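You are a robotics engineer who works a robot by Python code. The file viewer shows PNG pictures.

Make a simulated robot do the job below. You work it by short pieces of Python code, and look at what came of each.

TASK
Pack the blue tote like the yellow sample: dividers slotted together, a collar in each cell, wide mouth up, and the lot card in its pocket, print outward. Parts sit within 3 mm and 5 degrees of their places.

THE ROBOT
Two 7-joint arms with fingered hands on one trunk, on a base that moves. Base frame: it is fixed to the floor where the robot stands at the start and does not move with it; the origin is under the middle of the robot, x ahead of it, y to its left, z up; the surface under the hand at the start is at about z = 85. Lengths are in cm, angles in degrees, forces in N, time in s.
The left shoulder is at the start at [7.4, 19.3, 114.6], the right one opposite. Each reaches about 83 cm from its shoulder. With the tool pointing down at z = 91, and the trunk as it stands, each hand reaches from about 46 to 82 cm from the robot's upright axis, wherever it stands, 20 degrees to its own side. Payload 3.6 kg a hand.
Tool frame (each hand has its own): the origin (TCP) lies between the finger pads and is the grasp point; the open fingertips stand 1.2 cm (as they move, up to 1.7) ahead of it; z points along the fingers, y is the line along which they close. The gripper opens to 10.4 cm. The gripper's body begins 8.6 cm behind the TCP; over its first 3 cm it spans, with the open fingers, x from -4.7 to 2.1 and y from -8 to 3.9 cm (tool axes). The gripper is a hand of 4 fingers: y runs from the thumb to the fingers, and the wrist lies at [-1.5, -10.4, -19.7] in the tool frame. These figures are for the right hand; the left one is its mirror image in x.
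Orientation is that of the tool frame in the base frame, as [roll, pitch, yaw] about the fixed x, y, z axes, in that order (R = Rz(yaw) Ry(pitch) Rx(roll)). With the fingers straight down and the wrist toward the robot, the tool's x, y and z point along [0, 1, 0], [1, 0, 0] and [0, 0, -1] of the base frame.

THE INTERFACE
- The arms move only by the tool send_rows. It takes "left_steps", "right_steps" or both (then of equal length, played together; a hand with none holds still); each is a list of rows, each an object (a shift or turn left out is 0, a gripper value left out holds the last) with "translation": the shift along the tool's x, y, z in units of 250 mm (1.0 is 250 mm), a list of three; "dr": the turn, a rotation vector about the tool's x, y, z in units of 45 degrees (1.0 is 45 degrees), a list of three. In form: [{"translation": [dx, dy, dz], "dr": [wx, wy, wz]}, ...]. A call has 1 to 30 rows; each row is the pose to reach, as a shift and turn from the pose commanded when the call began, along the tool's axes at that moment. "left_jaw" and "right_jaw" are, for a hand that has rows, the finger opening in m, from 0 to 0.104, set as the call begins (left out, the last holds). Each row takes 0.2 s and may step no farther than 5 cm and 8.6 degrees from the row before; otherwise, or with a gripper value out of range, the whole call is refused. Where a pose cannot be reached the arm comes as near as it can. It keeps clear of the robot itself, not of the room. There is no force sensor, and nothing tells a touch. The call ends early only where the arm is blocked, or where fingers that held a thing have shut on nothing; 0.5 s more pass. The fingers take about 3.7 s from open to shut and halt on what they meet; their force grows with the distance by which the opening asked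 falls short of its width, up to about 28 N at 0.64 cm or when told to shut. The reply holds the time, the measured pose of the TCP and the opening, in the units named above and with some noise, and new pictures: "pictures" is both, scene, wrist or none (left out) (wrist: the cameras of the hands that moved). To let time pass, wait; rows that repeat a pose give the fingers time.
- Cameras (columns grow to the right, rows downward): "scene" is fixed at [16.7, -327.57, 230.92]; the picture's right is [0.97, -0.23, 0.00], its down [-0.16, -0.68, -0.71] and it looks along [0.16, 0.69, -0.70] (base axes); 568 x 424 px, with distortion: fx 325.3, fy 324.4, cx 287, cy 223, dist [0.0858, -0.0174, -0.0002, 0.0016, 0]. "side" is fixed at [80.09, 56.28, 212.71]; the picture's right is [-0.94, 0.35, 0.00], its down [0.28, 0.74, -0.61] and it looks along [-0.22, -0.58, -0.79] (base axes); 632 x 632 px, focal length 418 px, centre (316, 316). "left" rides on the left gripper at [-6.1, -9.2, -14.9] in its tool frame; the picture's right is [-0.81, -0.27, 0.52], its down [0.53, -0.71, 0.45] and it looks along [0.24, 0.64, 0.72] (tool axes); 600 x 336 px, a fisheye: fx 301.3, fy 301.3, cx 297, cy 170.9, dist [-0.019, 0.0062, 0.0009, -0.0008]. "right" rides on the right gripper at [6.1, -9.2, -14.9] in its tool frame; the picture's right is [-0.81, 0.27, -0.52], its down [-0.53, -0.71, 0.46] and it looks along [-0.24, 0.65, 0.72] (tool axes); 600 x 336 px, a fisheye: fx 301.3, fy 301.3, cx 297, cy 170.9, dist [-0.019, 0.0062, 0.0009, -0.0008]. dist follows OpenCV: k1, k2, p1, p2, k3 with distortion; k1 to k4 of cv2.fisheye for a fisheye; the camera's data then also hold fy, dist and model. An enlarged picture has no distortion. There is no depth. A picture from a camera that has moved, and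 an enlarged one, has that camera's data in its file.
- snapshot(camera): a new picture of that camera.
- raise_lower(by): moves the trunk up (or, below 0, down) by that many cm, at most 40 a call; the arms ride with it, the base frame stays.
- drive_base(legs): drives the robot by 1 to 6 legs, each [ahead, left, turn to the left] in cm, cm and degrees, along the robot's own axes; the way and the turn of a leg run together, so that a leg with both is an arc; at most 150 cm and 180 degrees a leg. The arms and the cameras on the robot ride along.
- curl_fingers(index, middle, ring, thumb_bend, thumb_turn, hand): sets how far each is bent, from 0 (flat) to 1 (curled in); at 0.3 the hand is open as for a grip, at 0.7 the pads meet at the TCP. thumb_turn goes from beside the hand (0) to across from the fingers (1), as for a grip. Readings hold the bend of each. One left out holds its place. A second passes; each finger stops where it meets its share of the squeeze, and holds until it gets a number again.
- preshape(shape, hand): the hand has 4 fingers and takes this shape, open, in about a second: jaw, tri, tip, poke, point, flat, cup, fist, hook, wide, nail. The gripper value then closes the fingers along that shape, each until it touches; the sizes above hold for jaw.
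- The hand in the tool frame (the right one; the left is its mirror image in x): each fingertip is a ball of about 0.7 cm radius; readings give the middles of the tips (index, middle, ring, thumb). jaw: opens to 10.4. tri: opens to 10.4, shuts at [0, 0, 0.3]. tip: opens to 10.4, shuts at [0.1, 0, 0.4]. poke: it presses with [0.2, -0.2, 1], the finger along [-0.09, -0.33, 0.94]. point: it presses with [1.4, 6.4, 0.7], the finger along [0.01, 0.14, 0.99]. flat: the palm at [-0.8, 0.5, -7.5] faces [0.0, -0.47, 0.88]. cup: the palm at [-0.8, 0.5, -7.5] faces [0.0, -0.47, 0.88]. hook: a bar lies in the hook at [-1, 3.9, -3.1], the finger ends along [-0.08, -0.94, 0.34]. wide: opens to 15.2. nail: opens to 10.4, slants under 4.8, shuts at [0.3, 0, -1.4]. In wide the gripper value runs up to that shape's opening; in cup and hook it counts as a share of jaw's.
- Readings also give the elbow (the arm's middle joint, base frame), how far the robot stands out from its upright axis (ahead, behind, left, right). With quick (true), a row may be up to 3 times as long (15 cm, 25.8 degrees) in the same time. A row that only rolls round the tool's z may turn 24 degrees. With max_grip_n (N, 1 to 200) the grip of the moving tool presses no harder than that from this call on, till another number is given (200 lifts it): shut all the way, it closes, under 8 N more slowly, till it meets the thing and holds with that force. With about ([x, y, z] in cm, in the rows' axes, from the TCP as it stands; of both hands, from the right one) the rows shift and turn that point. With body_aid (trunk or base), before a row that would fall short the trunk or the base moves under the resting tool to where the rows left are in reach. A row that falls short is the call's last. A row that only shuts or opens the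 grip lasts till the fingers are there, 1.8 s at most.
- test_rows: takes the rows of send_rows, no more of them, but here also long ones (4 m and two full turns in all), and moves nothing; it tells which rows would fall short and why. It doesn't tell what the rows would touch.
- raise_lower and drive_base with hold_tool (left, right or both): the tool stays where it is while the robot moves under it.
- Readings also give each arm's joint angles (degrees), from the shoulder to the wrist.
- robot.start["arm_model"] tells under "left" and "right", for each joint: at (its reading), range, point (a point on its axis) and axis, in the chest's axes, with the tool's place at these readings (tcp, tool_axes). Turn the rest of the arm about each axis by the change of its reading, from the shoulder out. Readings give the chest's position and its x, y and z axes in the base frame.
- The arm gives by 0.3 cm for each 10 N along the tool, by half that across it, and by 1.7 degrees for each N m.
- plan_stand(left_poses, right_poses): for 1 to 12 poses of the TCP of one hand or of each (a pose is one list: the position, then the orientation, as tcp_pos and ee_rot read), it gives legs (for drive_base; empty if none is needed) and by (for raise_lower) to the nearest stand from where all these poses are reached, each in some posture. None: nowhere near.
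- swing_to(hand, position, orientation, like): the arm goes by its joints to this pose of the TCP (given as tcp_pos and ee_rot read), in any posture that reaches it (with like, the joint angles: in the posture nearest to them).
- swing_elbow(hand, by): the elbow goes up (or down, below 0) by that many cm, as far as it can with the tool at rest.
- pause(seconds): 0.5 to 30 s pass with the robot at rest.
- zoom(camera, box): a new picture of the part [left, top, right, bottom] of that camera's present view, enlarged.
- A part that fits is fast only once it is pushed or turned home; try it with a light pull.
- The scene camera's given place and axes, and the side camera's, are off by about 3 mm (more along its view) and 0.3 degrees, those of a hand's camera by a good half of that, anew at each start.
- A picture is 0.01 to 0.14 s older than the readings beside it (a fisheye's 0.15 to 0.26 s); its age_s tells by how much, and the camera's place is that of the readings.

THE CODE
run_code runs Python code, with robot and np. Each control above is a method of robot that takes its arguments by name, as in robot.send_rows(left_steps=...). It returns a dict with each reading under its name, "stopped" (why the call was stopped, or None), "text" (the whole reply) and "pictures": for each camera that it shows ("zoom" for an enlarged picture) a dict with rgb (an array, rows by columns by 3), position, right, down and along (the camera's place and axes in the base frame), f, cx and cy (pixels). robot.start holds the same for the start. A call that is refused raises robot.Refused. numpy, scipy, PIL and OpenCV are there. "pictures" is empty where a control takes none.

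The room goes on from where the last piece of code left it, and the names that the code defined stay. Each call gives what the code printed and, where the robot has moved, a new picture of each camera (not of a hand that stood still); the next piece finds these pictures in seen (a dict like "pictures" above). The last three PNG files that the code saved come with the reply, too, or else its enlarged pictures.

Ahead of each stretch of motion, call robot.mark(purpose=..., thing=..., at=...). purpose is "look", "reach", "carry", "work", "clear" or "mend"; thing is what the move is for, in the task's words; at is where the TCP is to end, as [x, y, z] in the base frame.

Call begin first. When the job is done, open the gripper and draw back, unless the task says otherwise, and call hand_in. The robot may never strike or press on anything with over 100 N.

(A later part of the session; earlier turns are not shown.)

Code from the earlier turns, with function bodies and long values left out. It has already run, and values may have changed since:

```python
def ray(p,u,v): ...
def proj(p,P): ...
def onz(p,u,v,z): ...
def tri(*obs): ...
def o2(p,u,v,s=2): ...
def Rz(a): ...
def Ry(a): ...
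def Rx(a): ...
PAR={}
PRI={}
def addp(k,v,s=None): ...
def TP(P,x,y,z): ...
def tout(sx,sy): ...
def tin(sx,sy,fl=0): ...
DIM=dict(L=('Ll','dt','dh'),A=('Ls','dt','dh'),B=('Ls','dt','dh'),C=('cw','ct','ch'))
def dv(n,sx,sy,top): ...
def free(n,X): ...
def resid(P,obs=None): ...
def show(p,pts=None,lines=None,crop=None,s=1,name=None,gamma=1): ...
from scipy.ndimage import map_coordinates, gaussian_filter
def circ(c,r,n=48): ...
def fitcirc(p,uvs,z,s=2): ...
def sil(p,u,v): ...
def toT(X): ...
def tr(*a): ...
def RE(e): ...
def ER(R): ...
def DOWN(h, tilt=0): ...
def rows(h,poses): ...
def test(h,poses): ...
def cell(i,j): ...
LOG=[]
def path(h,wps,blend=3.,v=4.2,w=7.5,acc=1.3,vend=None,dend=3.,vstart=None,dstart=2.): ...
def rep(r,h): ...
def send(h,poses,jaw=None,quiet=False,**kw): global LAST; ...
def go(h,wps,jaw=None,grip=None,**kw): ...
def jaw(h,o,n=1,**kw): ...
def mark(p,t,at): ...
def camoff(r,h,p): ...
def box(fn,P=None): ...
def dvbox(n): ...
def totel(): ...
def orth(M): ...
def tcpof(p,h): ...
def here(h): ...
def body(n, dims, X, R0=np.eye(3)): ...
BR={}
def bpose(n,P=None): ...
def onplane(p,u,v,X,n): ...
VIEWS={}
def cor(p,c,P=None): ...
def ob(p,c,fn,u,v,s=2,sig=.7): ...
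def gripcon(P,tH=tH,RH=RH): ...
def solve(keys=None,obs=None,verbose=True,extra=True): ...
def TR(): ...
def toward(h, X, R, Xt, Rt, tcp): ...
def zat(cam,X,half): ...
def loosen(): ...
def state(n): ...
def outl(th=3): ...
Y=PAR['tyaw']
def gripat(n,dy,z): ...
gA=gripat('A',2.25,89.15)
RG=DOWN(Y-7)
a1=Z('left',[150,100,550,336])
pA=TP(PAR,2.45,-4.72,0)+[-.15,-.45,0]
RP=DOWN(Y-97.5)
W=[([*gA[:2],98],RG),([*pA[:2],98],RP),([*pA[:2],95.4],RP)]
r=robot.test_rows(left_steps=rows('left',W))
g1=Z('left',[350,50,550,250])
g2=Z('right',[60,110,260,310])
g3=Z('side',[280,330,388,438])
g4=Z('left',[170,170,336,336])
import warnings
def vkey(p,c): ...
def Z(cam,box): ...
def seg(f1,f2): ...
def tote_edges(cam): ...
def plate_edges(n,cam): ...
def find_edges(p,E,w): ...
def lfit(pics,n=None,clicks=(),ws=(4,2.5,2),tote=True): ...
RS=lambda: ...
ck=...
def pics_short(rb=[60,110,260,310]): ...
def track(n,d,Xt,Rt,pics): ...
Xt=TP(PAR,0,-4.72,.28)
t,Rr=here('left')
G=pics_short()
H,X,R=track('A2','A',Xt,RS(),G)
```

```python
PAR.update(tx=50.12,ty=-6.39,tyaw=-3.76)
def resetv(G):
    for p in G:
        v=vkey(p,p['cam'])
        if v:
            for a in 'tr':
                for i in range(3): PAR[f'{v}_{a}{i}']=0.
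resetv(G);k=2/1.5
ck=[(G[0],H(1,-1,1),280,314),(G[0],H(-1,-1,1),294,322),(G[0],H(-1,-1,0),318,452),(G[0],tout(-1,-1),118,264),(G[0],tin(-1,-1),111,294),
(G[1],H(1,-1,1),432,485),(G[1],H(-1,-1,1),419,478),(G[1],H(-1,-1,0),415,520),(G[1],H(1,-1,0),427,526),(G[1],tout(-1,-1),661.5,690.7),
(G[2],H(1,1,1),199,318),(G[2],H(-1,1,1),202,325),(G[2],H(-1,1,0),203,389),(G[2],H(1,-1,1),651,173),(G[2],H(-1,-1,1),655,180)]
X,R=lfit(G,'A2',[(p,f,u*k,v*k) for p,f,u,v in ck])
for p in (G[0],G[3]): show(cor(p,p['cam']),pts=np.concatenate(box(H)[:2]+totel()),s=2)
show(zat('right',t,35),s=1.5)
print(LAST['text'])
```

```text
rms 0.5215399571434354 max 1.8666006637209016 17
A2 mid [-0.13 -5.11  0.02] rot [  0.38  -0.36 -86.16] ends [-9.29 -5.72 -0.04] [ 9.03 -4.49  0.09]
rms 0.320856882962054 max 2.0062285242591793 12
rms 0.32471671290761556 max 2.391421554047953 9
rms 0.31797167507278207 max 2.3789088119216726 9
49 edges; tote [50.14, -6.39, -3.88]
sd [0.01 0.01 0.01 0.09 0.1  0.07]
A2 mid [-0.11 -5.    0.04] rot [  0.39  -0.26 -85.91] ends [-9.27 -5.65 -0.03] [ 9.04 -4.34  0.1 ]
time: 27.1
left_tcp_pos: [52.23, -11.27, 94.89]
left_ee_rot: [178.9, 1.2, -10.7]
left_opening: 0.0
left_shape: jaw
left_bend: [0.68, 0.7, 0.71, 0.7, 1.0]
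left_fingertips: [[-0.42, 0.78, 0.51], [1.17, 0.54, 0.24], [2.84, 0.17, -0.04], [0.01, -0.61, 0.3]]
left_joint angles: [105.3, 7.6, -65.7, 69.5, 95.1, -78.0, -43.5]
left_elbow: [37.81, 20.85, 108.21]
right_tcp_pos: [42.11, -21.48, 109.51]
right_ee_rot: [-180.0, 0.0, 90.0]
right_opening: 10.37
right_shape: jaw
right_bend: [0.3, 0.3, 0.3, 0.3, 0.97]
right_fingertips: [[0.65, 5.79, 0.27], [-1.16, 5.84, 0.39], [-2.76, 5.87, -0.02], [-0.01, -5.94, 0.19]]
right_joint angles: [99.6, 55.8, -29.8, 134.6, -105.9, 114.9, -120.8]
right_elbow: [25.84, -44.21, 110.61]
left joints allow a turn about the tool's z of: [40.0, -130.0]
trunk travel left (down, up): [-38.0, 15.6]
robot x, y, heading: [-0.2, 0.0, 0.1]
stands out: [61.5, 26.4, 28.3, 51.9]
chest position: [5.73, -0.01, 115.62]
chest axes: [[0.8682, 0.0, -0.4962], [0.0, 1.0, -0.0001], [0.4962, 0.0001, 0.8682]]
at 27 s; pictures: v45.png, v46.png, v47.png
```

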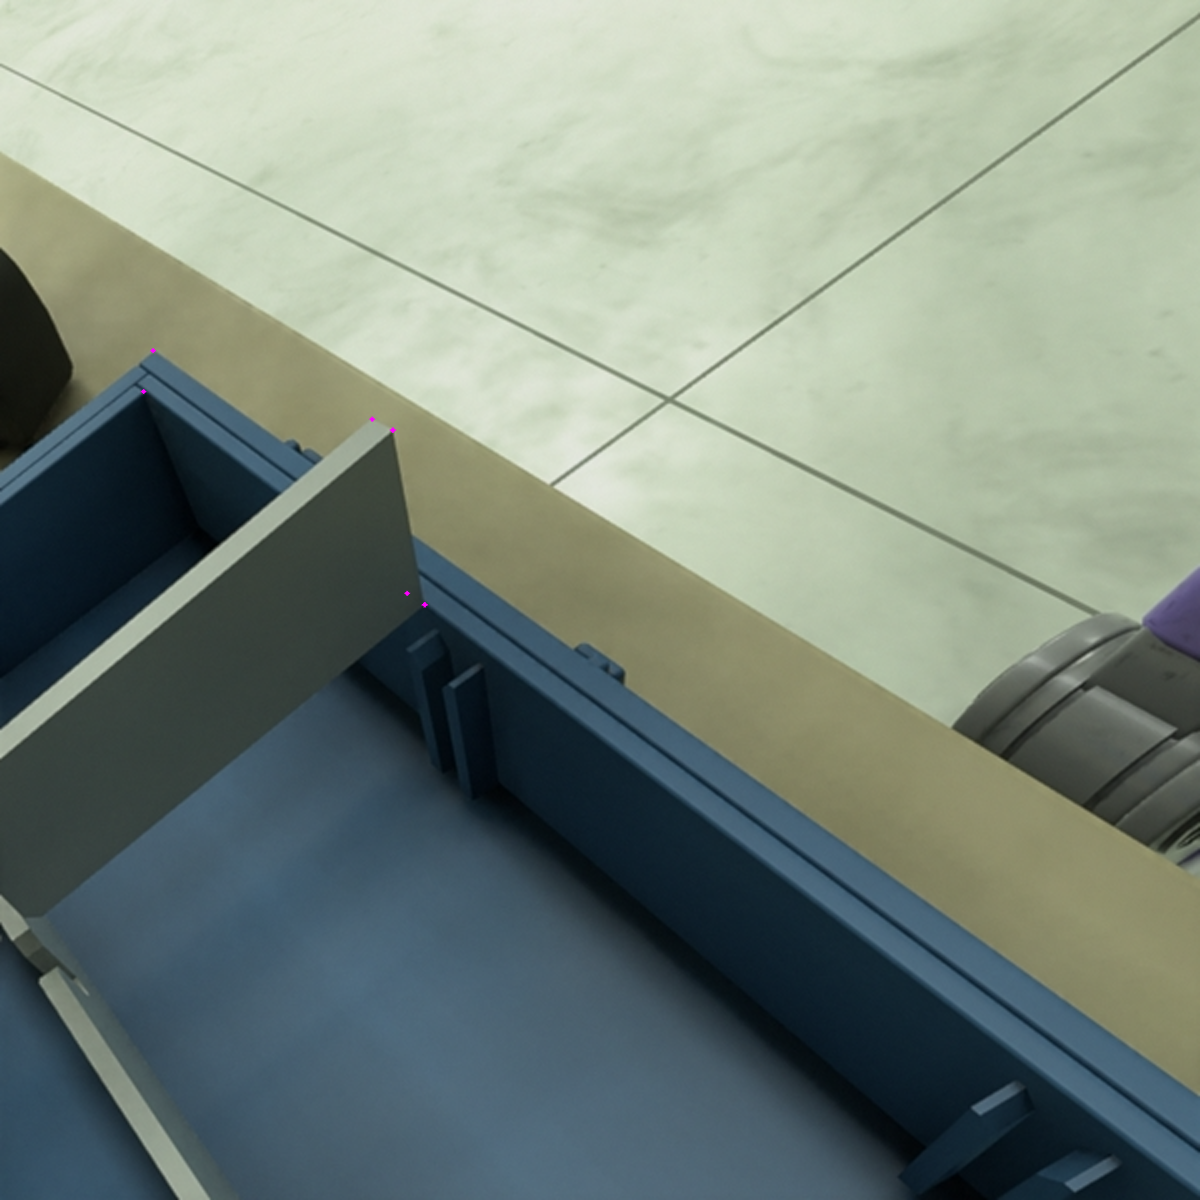

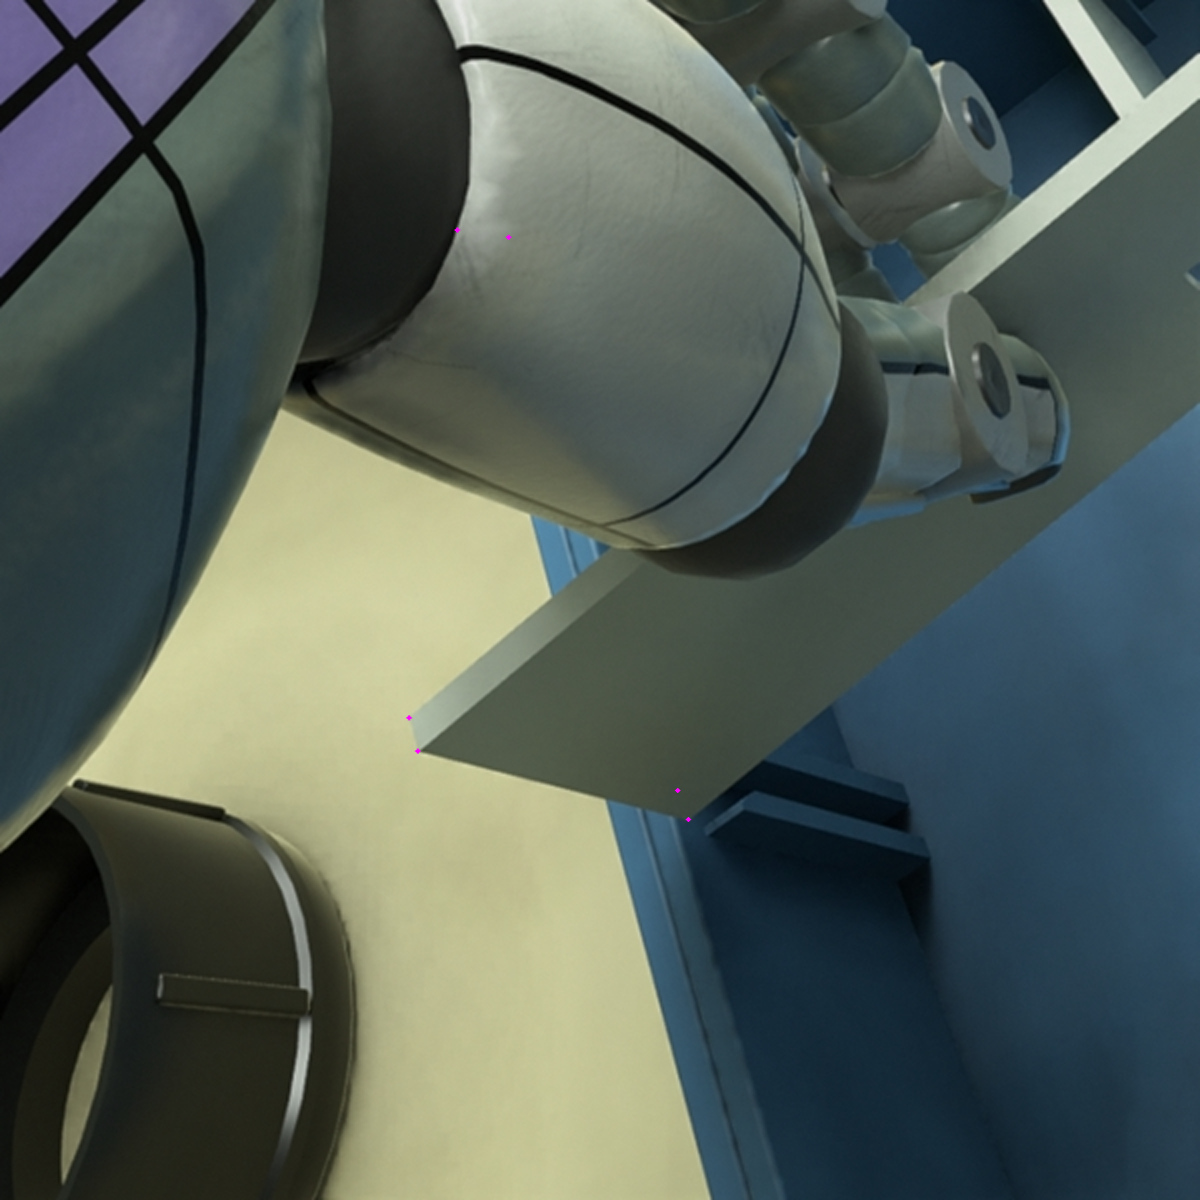

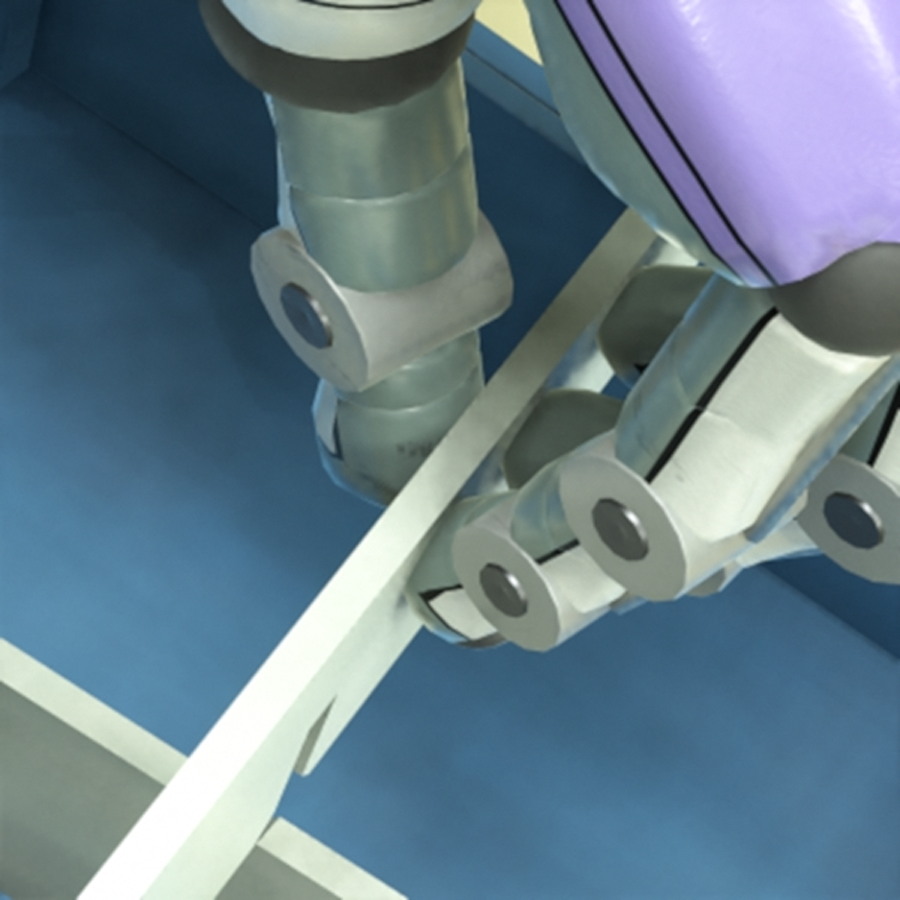

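```python
Xt=TP(PAR,0,-4.72,.12)
go('left',[toward('left',X,R,Xt,RS(),t)],v=.6,w=2,acc=.5)
t,Rr=here('left');G=pics_short()
H,X,R=track('A3','A',Xt,RS(),G)
for p in G[:3]: show(cor(p,p['cam']),pts=np.concatenate(box(H)[:2]+totel()),s=2)
```

```text
left t 28.2 stop None tcp [52.2, -11.29, 95.06] [179.5, 1.6, -14.9] cmd [ 52.34 -11.49  94.76] [179.35   1.7  -14.72] open 0.0 
  tips [[-0.42, 0.78, 0.51], [1.17, 0.54, 0.24], [2.84, 0.17, -0.04], [0.05, -0.72, 0.26]] q [106.1, 5.6, -65.3, 65.3, 96.9, -81.1, -49.1] chest [5.72, -0.02, 115.62]
{"left joints allow a turn about the tool's z of": [30.0, -140.0]}
by camera [ 52.35 -11.15  95.15] [179.4    1.67 -14.81] cmd [ 52.34 -11.49  94.76] [179.35   1.7  -14.72]
rms 1.1327876100179004 max 23.575438501882704 13
rms 0.6444021825274882 max 3.5870133222160447 12
rms 0.5804736018196244 max 5.7460312018924995 12
rms 0.46927501875360994 max 4.584358748761813 12
rms 0.28354259966025425 max 2.5018755180999386 11
43 edges; tote [50.15, -6.42, -3.83]
sd [0.01 0.01 0.01 0.11 0.11 0.08]
A3 mid [ 0.14 -4.65  0.12] rot [  1.34   1.67 -89.62] ends [-9.03 -4.7  -0.09] [ 9.32 -4.59  0.34]
at 28 s; pictures: scene, left, side, v48.png, v49.png, v50.png
```

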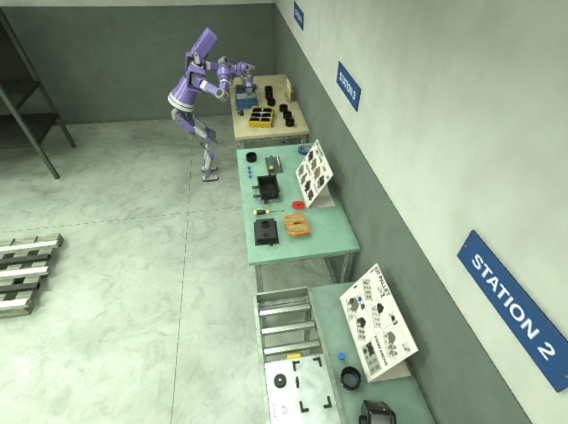

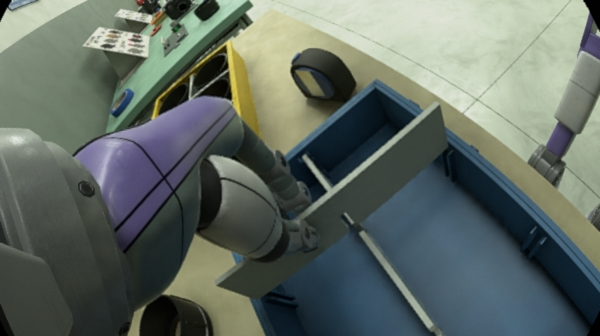

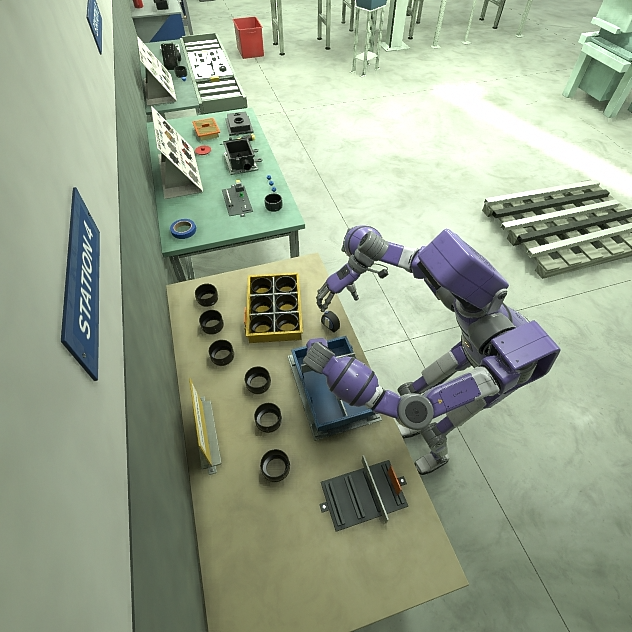

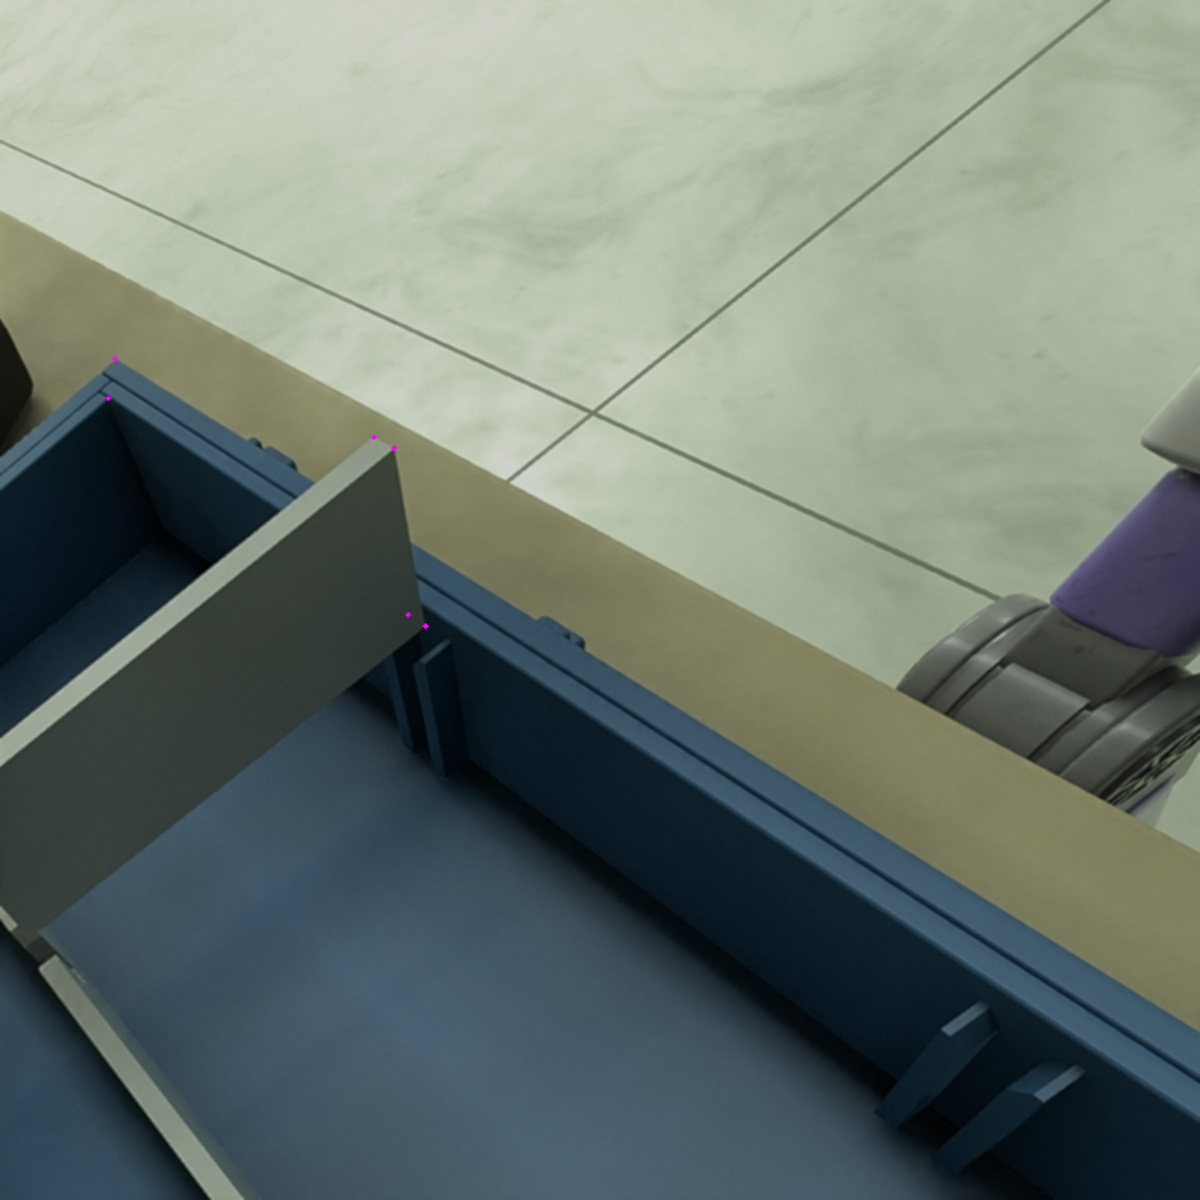

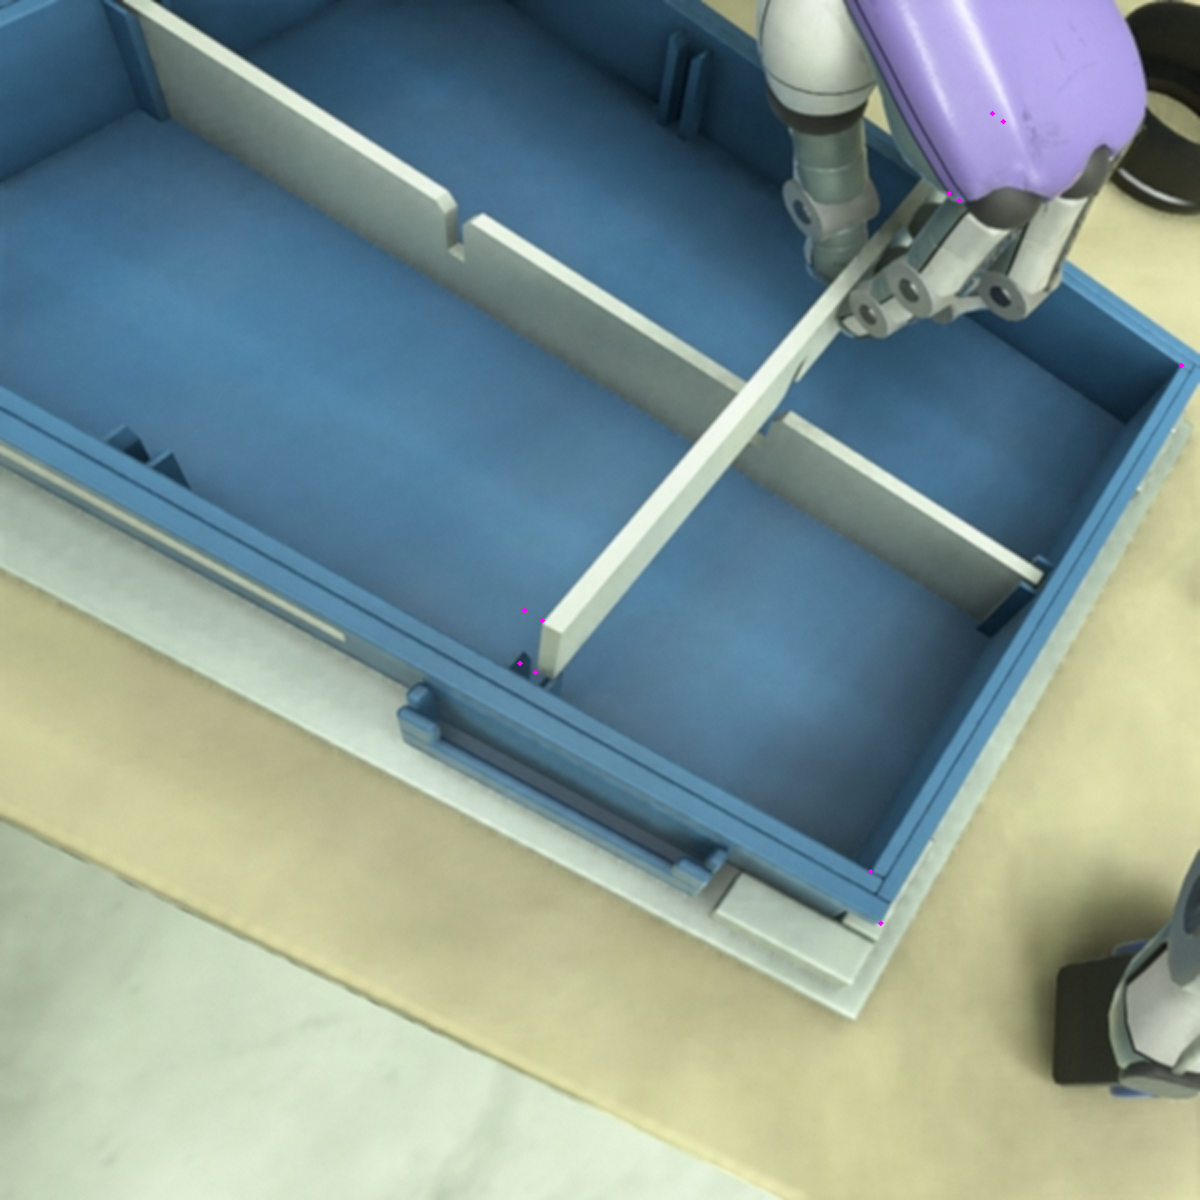

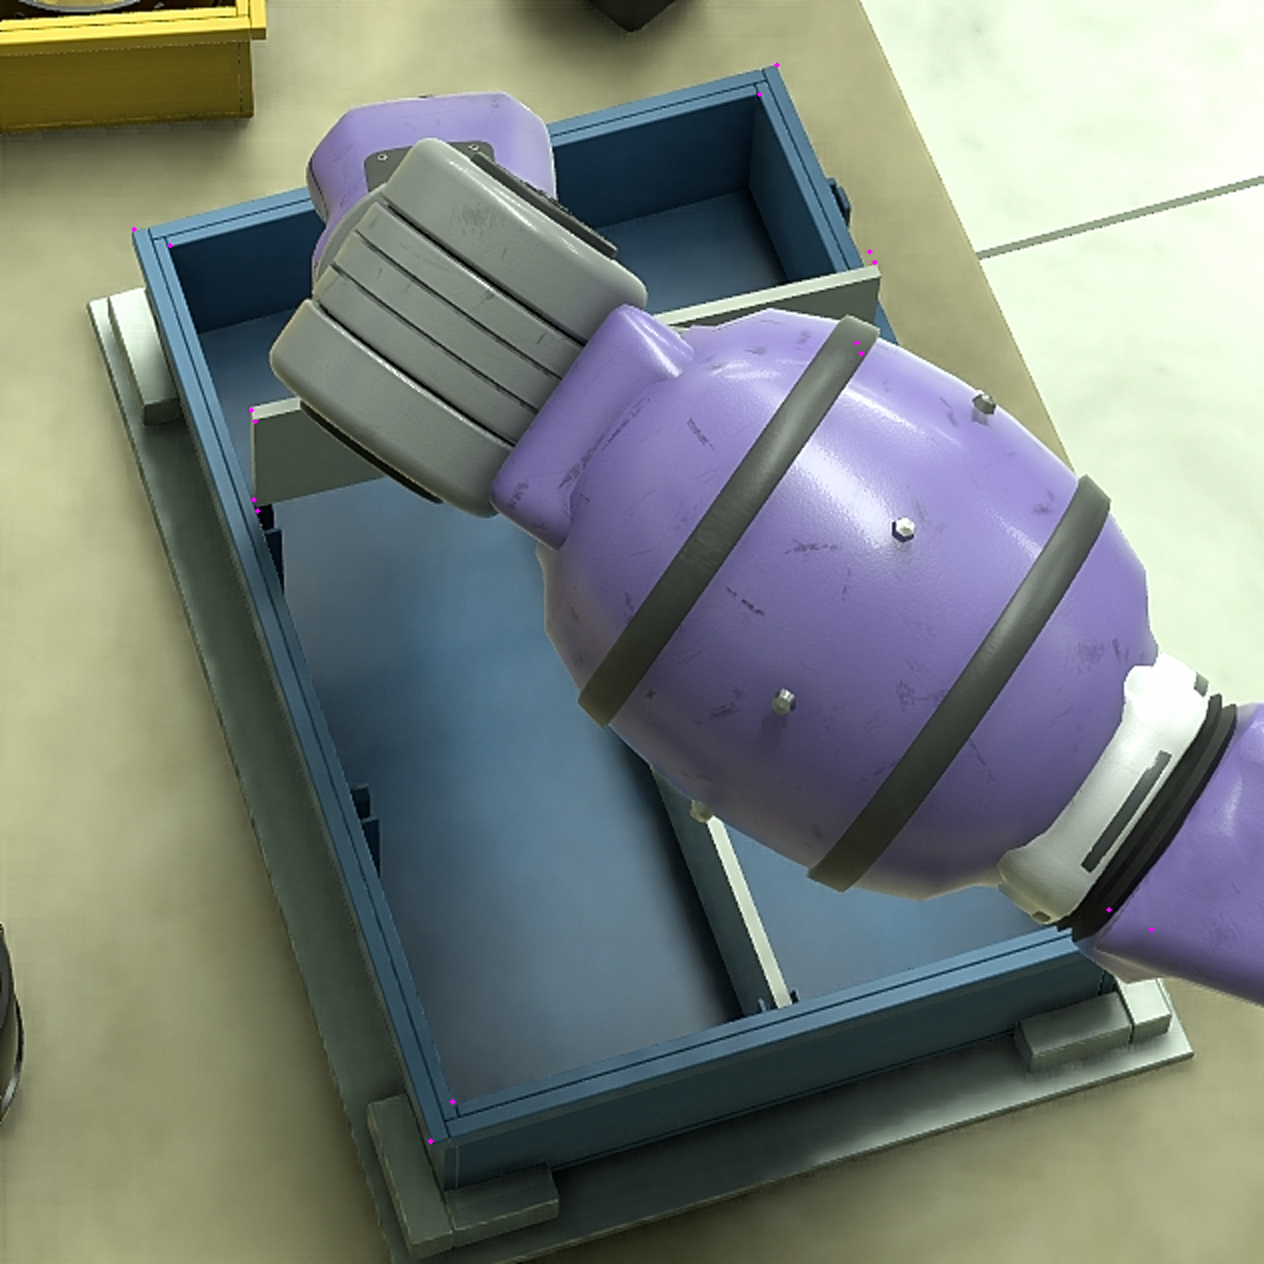

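```python
ims=[]
for i in range(4):
    a=Z('side',[280,330,388,438]);b=Z('right',[60,110,260,310]);c=Z('left',[350,50,550,250])
    print(a['age_s'],b['age_s'],c['age_s'],c['position'])
    ims.append(np.vstack([a['rgb'][90:190,380:480],b['rgb'][270:370,220:320],c['rgb'][190:290,140:240]]))
ims.insert(0,np.vstack([G[2]['rgb'][90:190,380:480],G[1]['rgb'][270:370,220:320],G[0]['rgb'][190:290,140:240]]))
show({'rgb':np.hstack(ims)},s=3)
```

```text
0.061 0.252 0.217 [ 49.22  -0.69 110.16]
0.061 0.252 0.217 [ 49.22  -0.69 110.16]
0.061 0.252 0.217 [ 49.22  -0.69 110.16]
0.061 0.252 0.217 [ 49.22  -0.69 110.16]
at 28 s; pictures: v51.png
```

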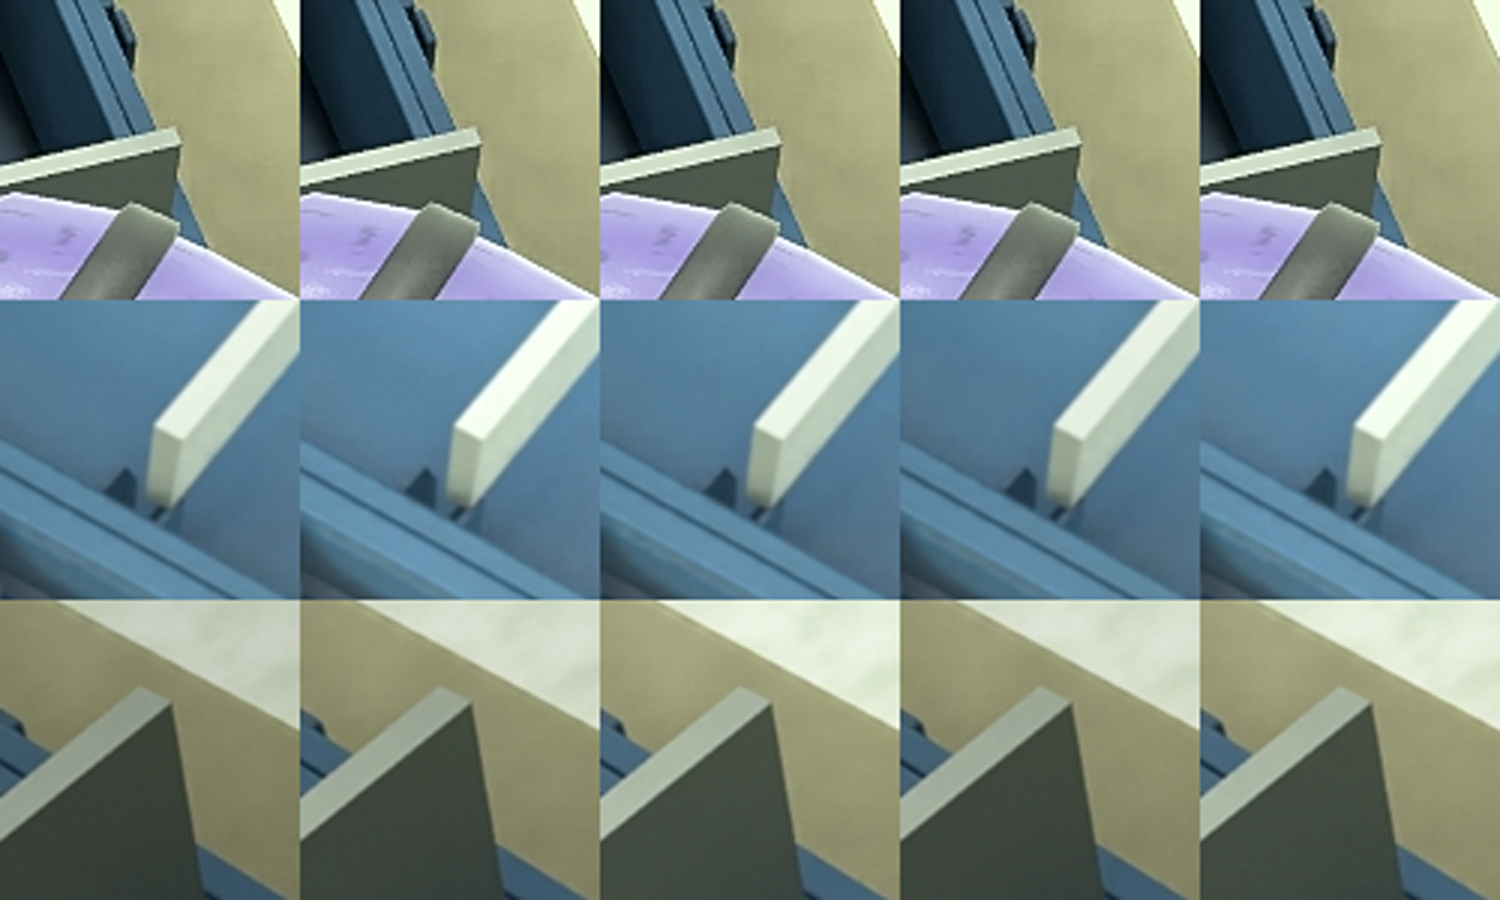

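```python
def wait(s=.5):
    global LAST
    LAST=robot.pause(seconds=s);return LAST
rep(wait(),'left')
PAR.update(tx=50.12,ty=-6.39,tyaw=-3.76)
t,Rr=here('left');G=pics_short()
H,X,R=track('A4','A',Xt,RS(),G)
for p in G[:3]: show(cor(p,p['cam']),pts=np.concatenate(box(H)[:2]+totel()),s=2)
```

```text
left t 28.7 stop None tcp [52.19, -11.3, 95.05] [179.5, 1.6, -14.8] cmd [ 52.34 -11.49  94.76] [179.35   1.7  -14.72] open 0.0 
  tips [[-0.52, 0.69, 0.54], [1.17, 0.54, 0.24], [2.84, 0.17, -0.04], [0.12, -0.69, 0.37]] q [106.1, 5.6, -65.3, 65.3, 96.9, -81.1, -49.0] chest [5.72, -0.02, 115.62]
by camera [ 52.33 -11.16  95.15] [179.44   1.67 -14.78] cmd [ 52.34 -11.49  94.76] [179.35   1.7  -14.72]
rms 1.1712623569409433 max 14.165534369126721 11
rms 0.5639224934252555 max 8.259402456115186 11
rms 0.40959613309689796 max 4.126840252337771 12
rms 0.3641864554071718 max 2.725835360504575 11
rms 0.334937898331793 max 2.1510273279252536 9
38 edges; tote [50.15, -6.41, -3.78]
sd [0.01 0.02 0.03 0.24 0.14 0.15]
A4 mid [ 0.31 -4.55  0.43] rot [  2.    -0.82 -88.36] ends [-8.86 -4.82  0.11] [ 9.48 -4.28  0.75]
at 29 s; pictures: scene, side, v52.png, v53.png, v54.png
```

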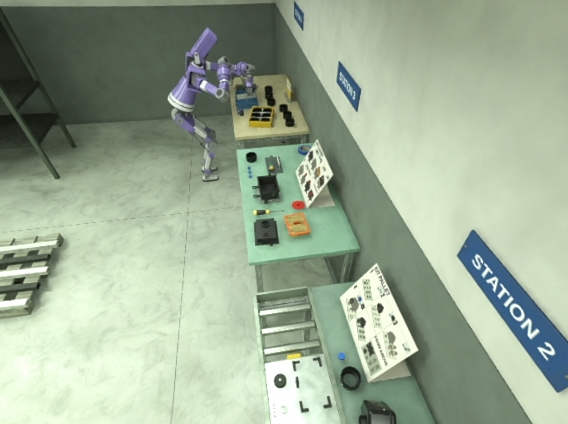

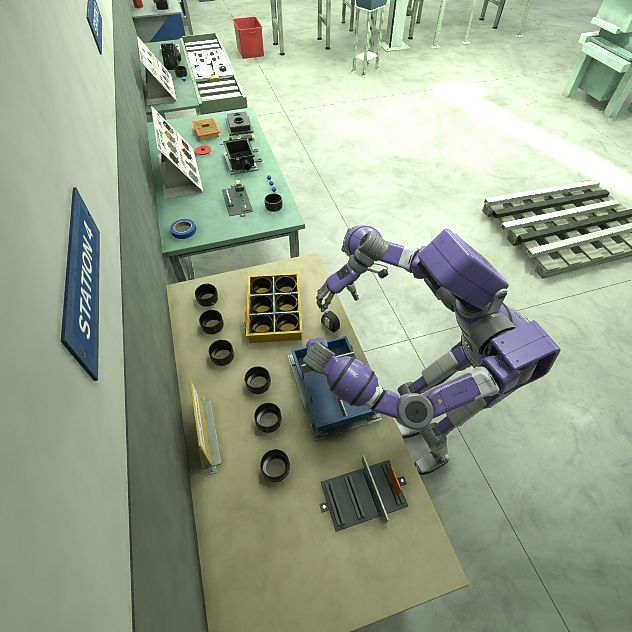

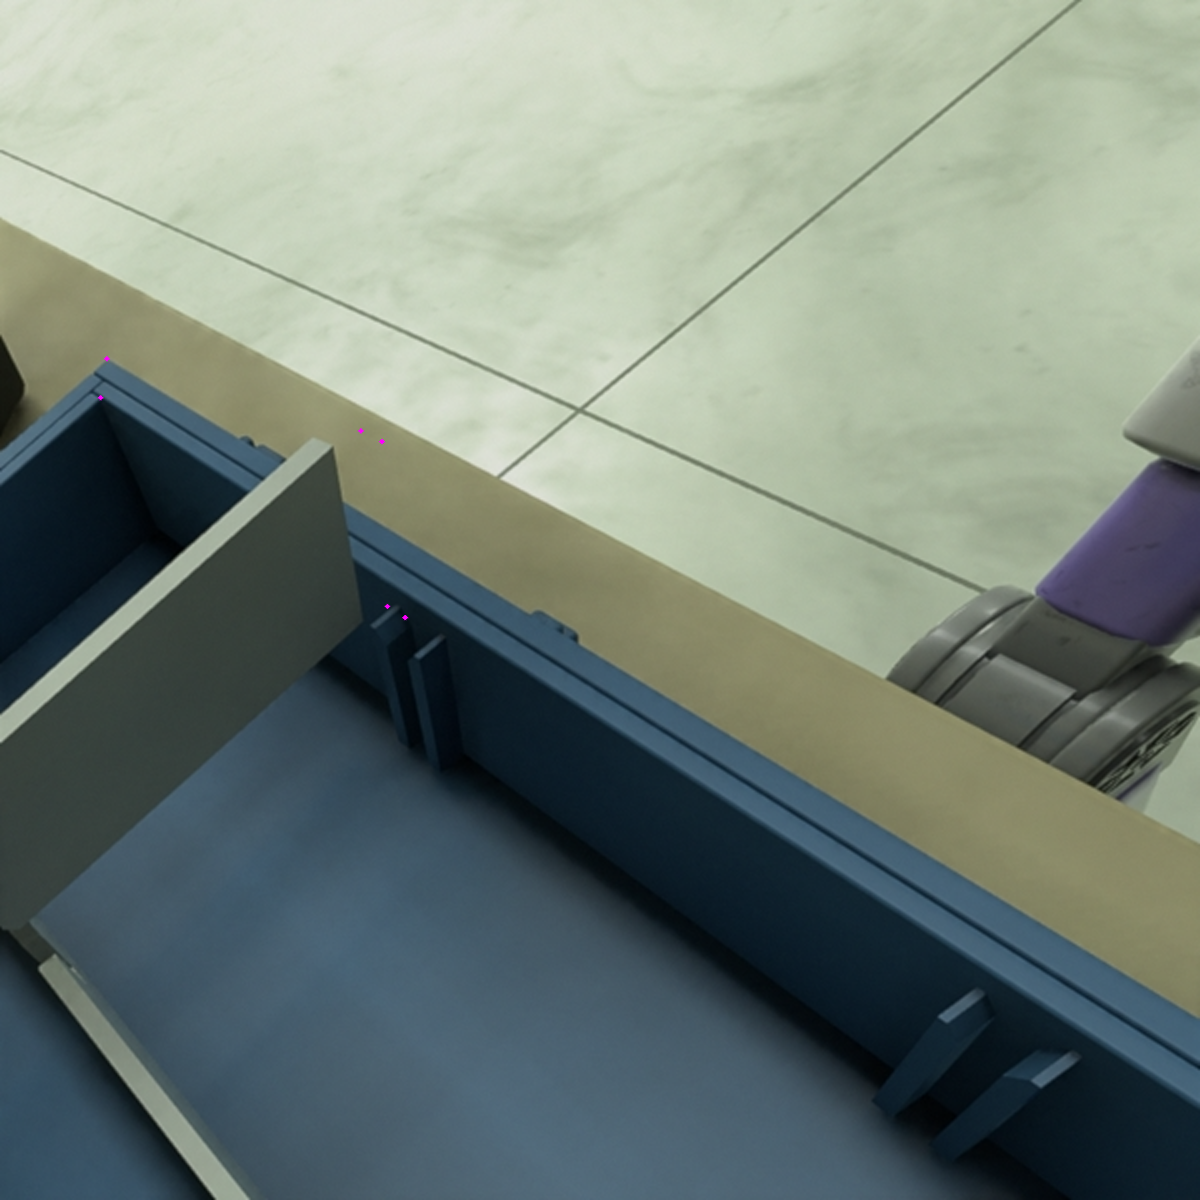

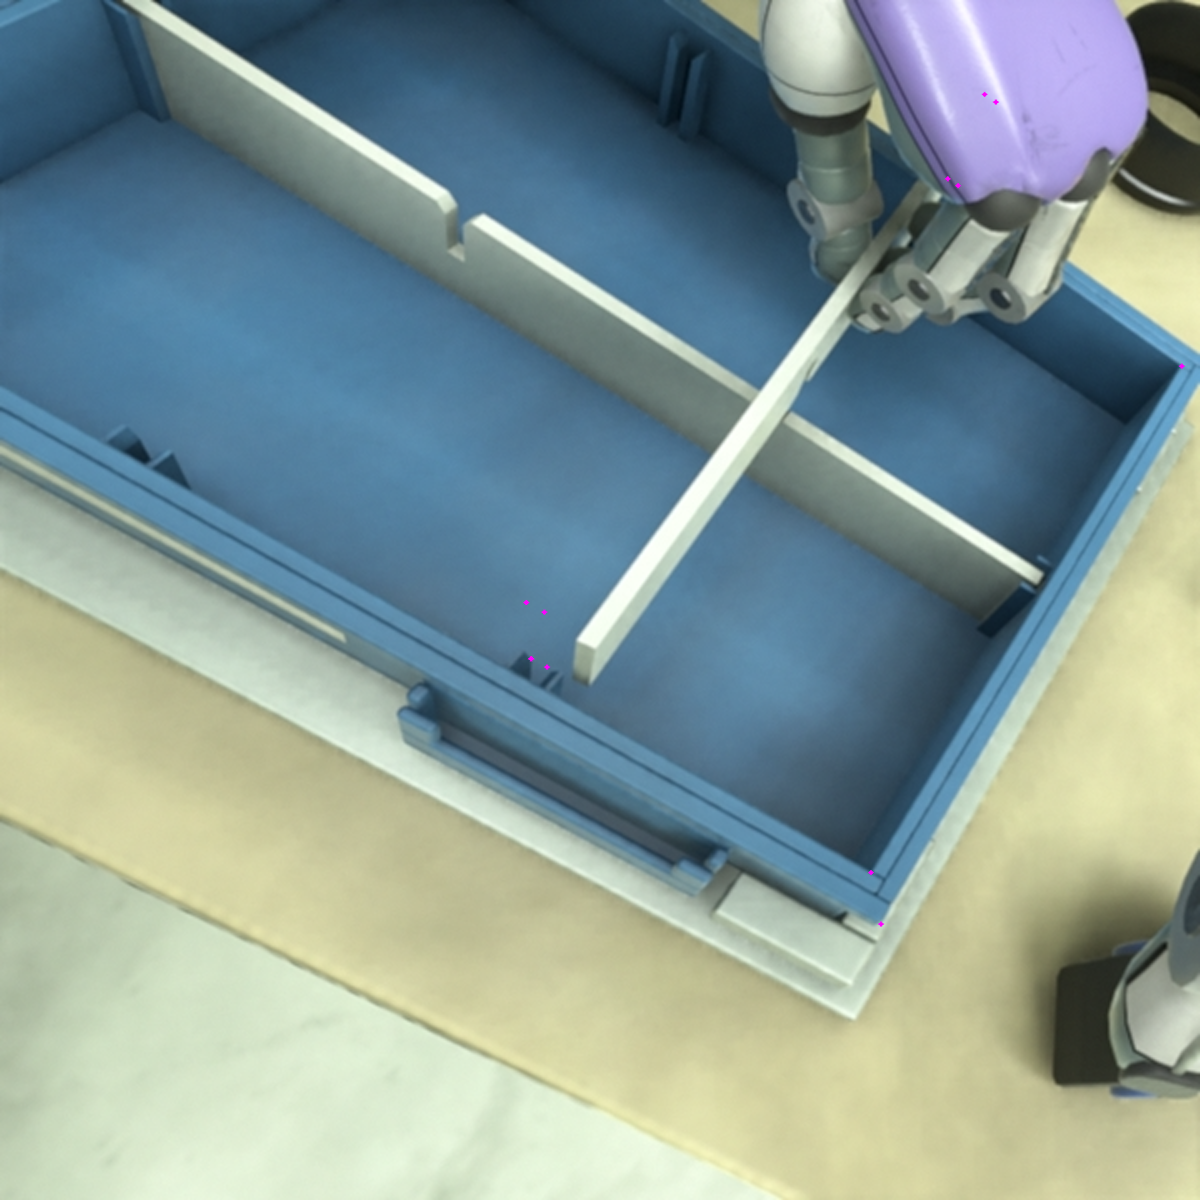

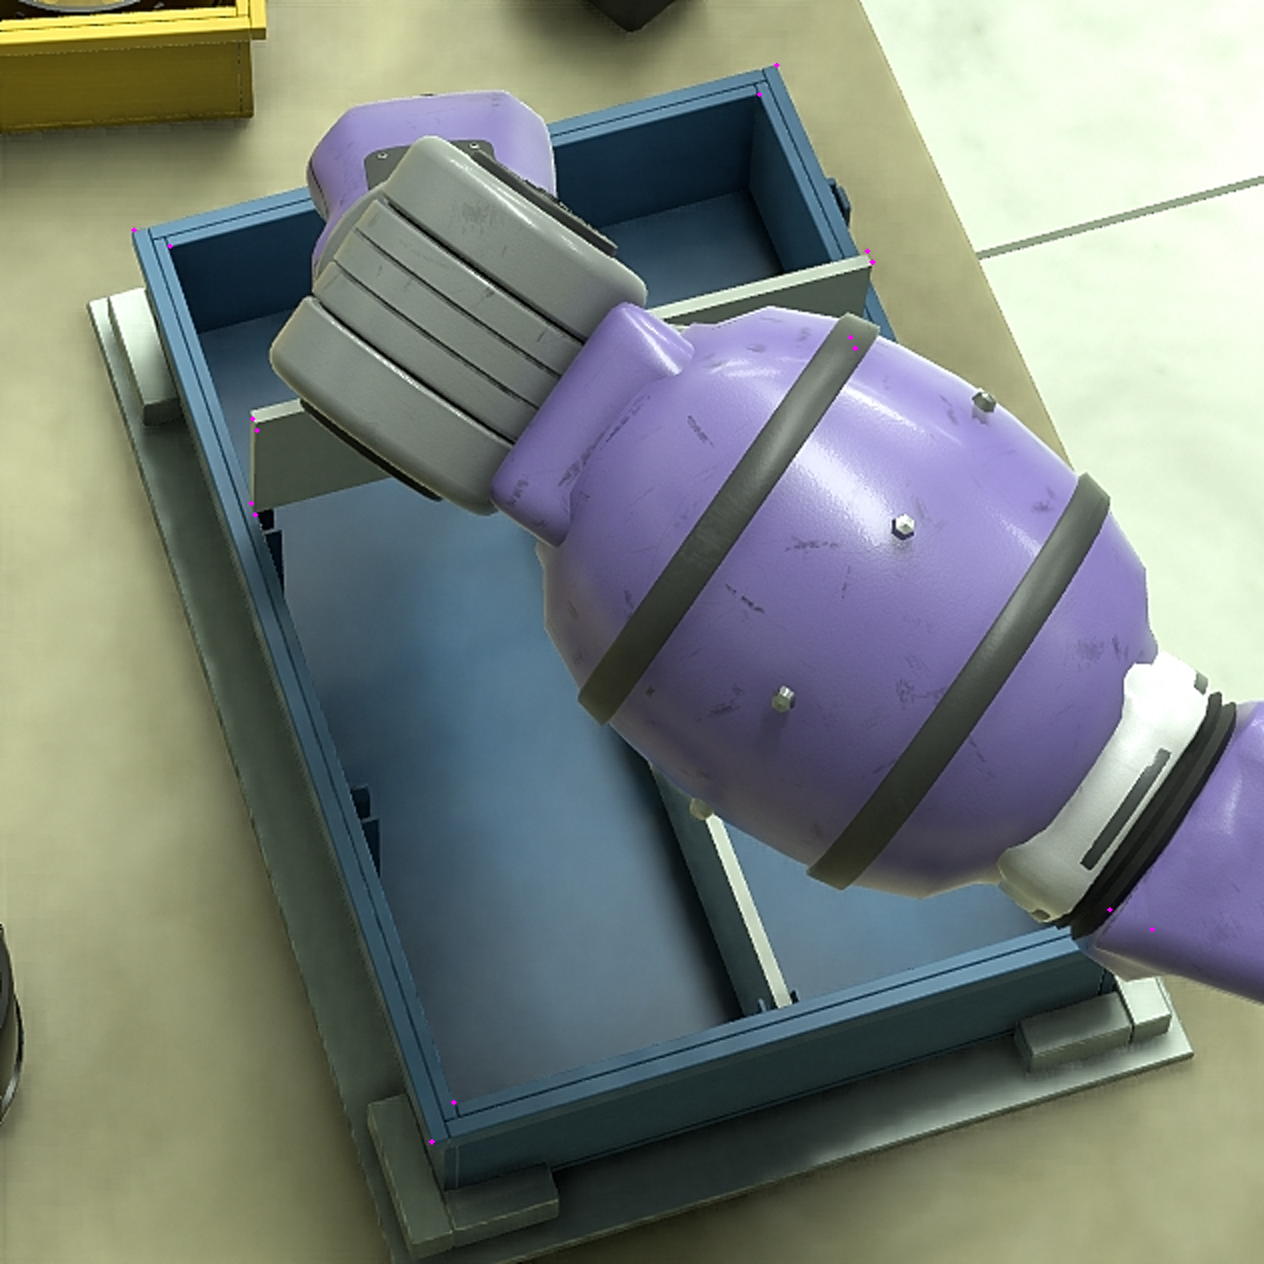

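```python
print(LAST['left_bend'],[ (l[2]['time'],l[2]['left_bend']) for l in LOG])
PAR.update(tx=50.12,ty=-6.39,tyaw=-3.76);resetv(G)
ck=[(G[0],H(1,-1,1),312,437),(G[0],H(-1,-1,1),332,446),(G[0],H(-1,-1,0),363,621),(G[0],tout(-1,-1),107,360),(G[0],tin(-1,-1),100,399),
(G[1],H(1,-1,1),595,648),(G[1],H(-1,-1,1),577,639),(G[1],H(-1,-1,0),573,677),(G[1],H(1,-1,0),589,685),(G[1],tout(-1,-1),882,921)]
X,R=lfit([G[0],G[1]],'A4',ck,tote=False)
print('pad in plate frame',R.T@(t+Rr@[0,0,.4]-X))
show(cor(G[3],'left'),pts=np.concatenate(box(H)[:2]+totel()),s=2)
show(zat('right',t,35),s=1.5)
```

```text
[0.68, 0.7, 0.71, 0.7, 1.0] [(2.5, [0.58, 0.58, 0.57, 0.58, 1.0]), (3.9, [0.58, 0.58, 0.57, 0.58, 1.0]), (5.8, [0.7, 0.71, 0.7, 0.7, 1.0]), (9.5, [0.68, 0.71, 0.71, 0.7, 1.0]), (10.9, [0.68, 0.71, 0.71, 0.7, 1.0]), (12.1, [0.68, 0.71, 0.71, 0.7, 1.0]), (14.0, [0.67, 0.71, 0.71, 0.7, 1.0]), (15.5, [0.58, 0.58, 0.59, 0.59, 1.0]), (19.2, [0.58, 0.58, 0.59, 0.59, 1.0]), (21.0, [0.69, 0.71, 0.71, 0.7, 1.0]), (26.1, [0.69, 0.71, 0.71, 0.7, 1.0]), (27.1, [0.68, 0.7, 0.71, 0.7, 1.0]), (28.2, [0.68, 0.7, 0.71, 0.7, 1.0])]
rms 0.5753514475529067 max 2.030026543819655 17
A4 mid [ 0.44 -5.29  0.06] rot [  4.11   1.88 -87.29] ends [-8.71 -5.7  -0.59] [ 9.58 -4.88  0.72]
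rms 0.5382672023461251 max 6.747701888024031 13
rms 0.3983453312747538 max 3.2944319150750334 10
rms 0.3725877538613201 max 3.467338376947006 10
25 edges; tote [50.12, -6.39, -3.76]
sd [0.01 0.02 0.04 0.2  0.2  0.11]
A4 mid [ 0.53 -5.16  0.11] rot [  4.65   2.42 -86.57] ends [-8.6  -5.67 -0.63] [ 9.67 -4.64  0.85]
pad in plate frame [-0.57  2.29  3.46]
at 29 s; pictures: v55.png, v56.png
```

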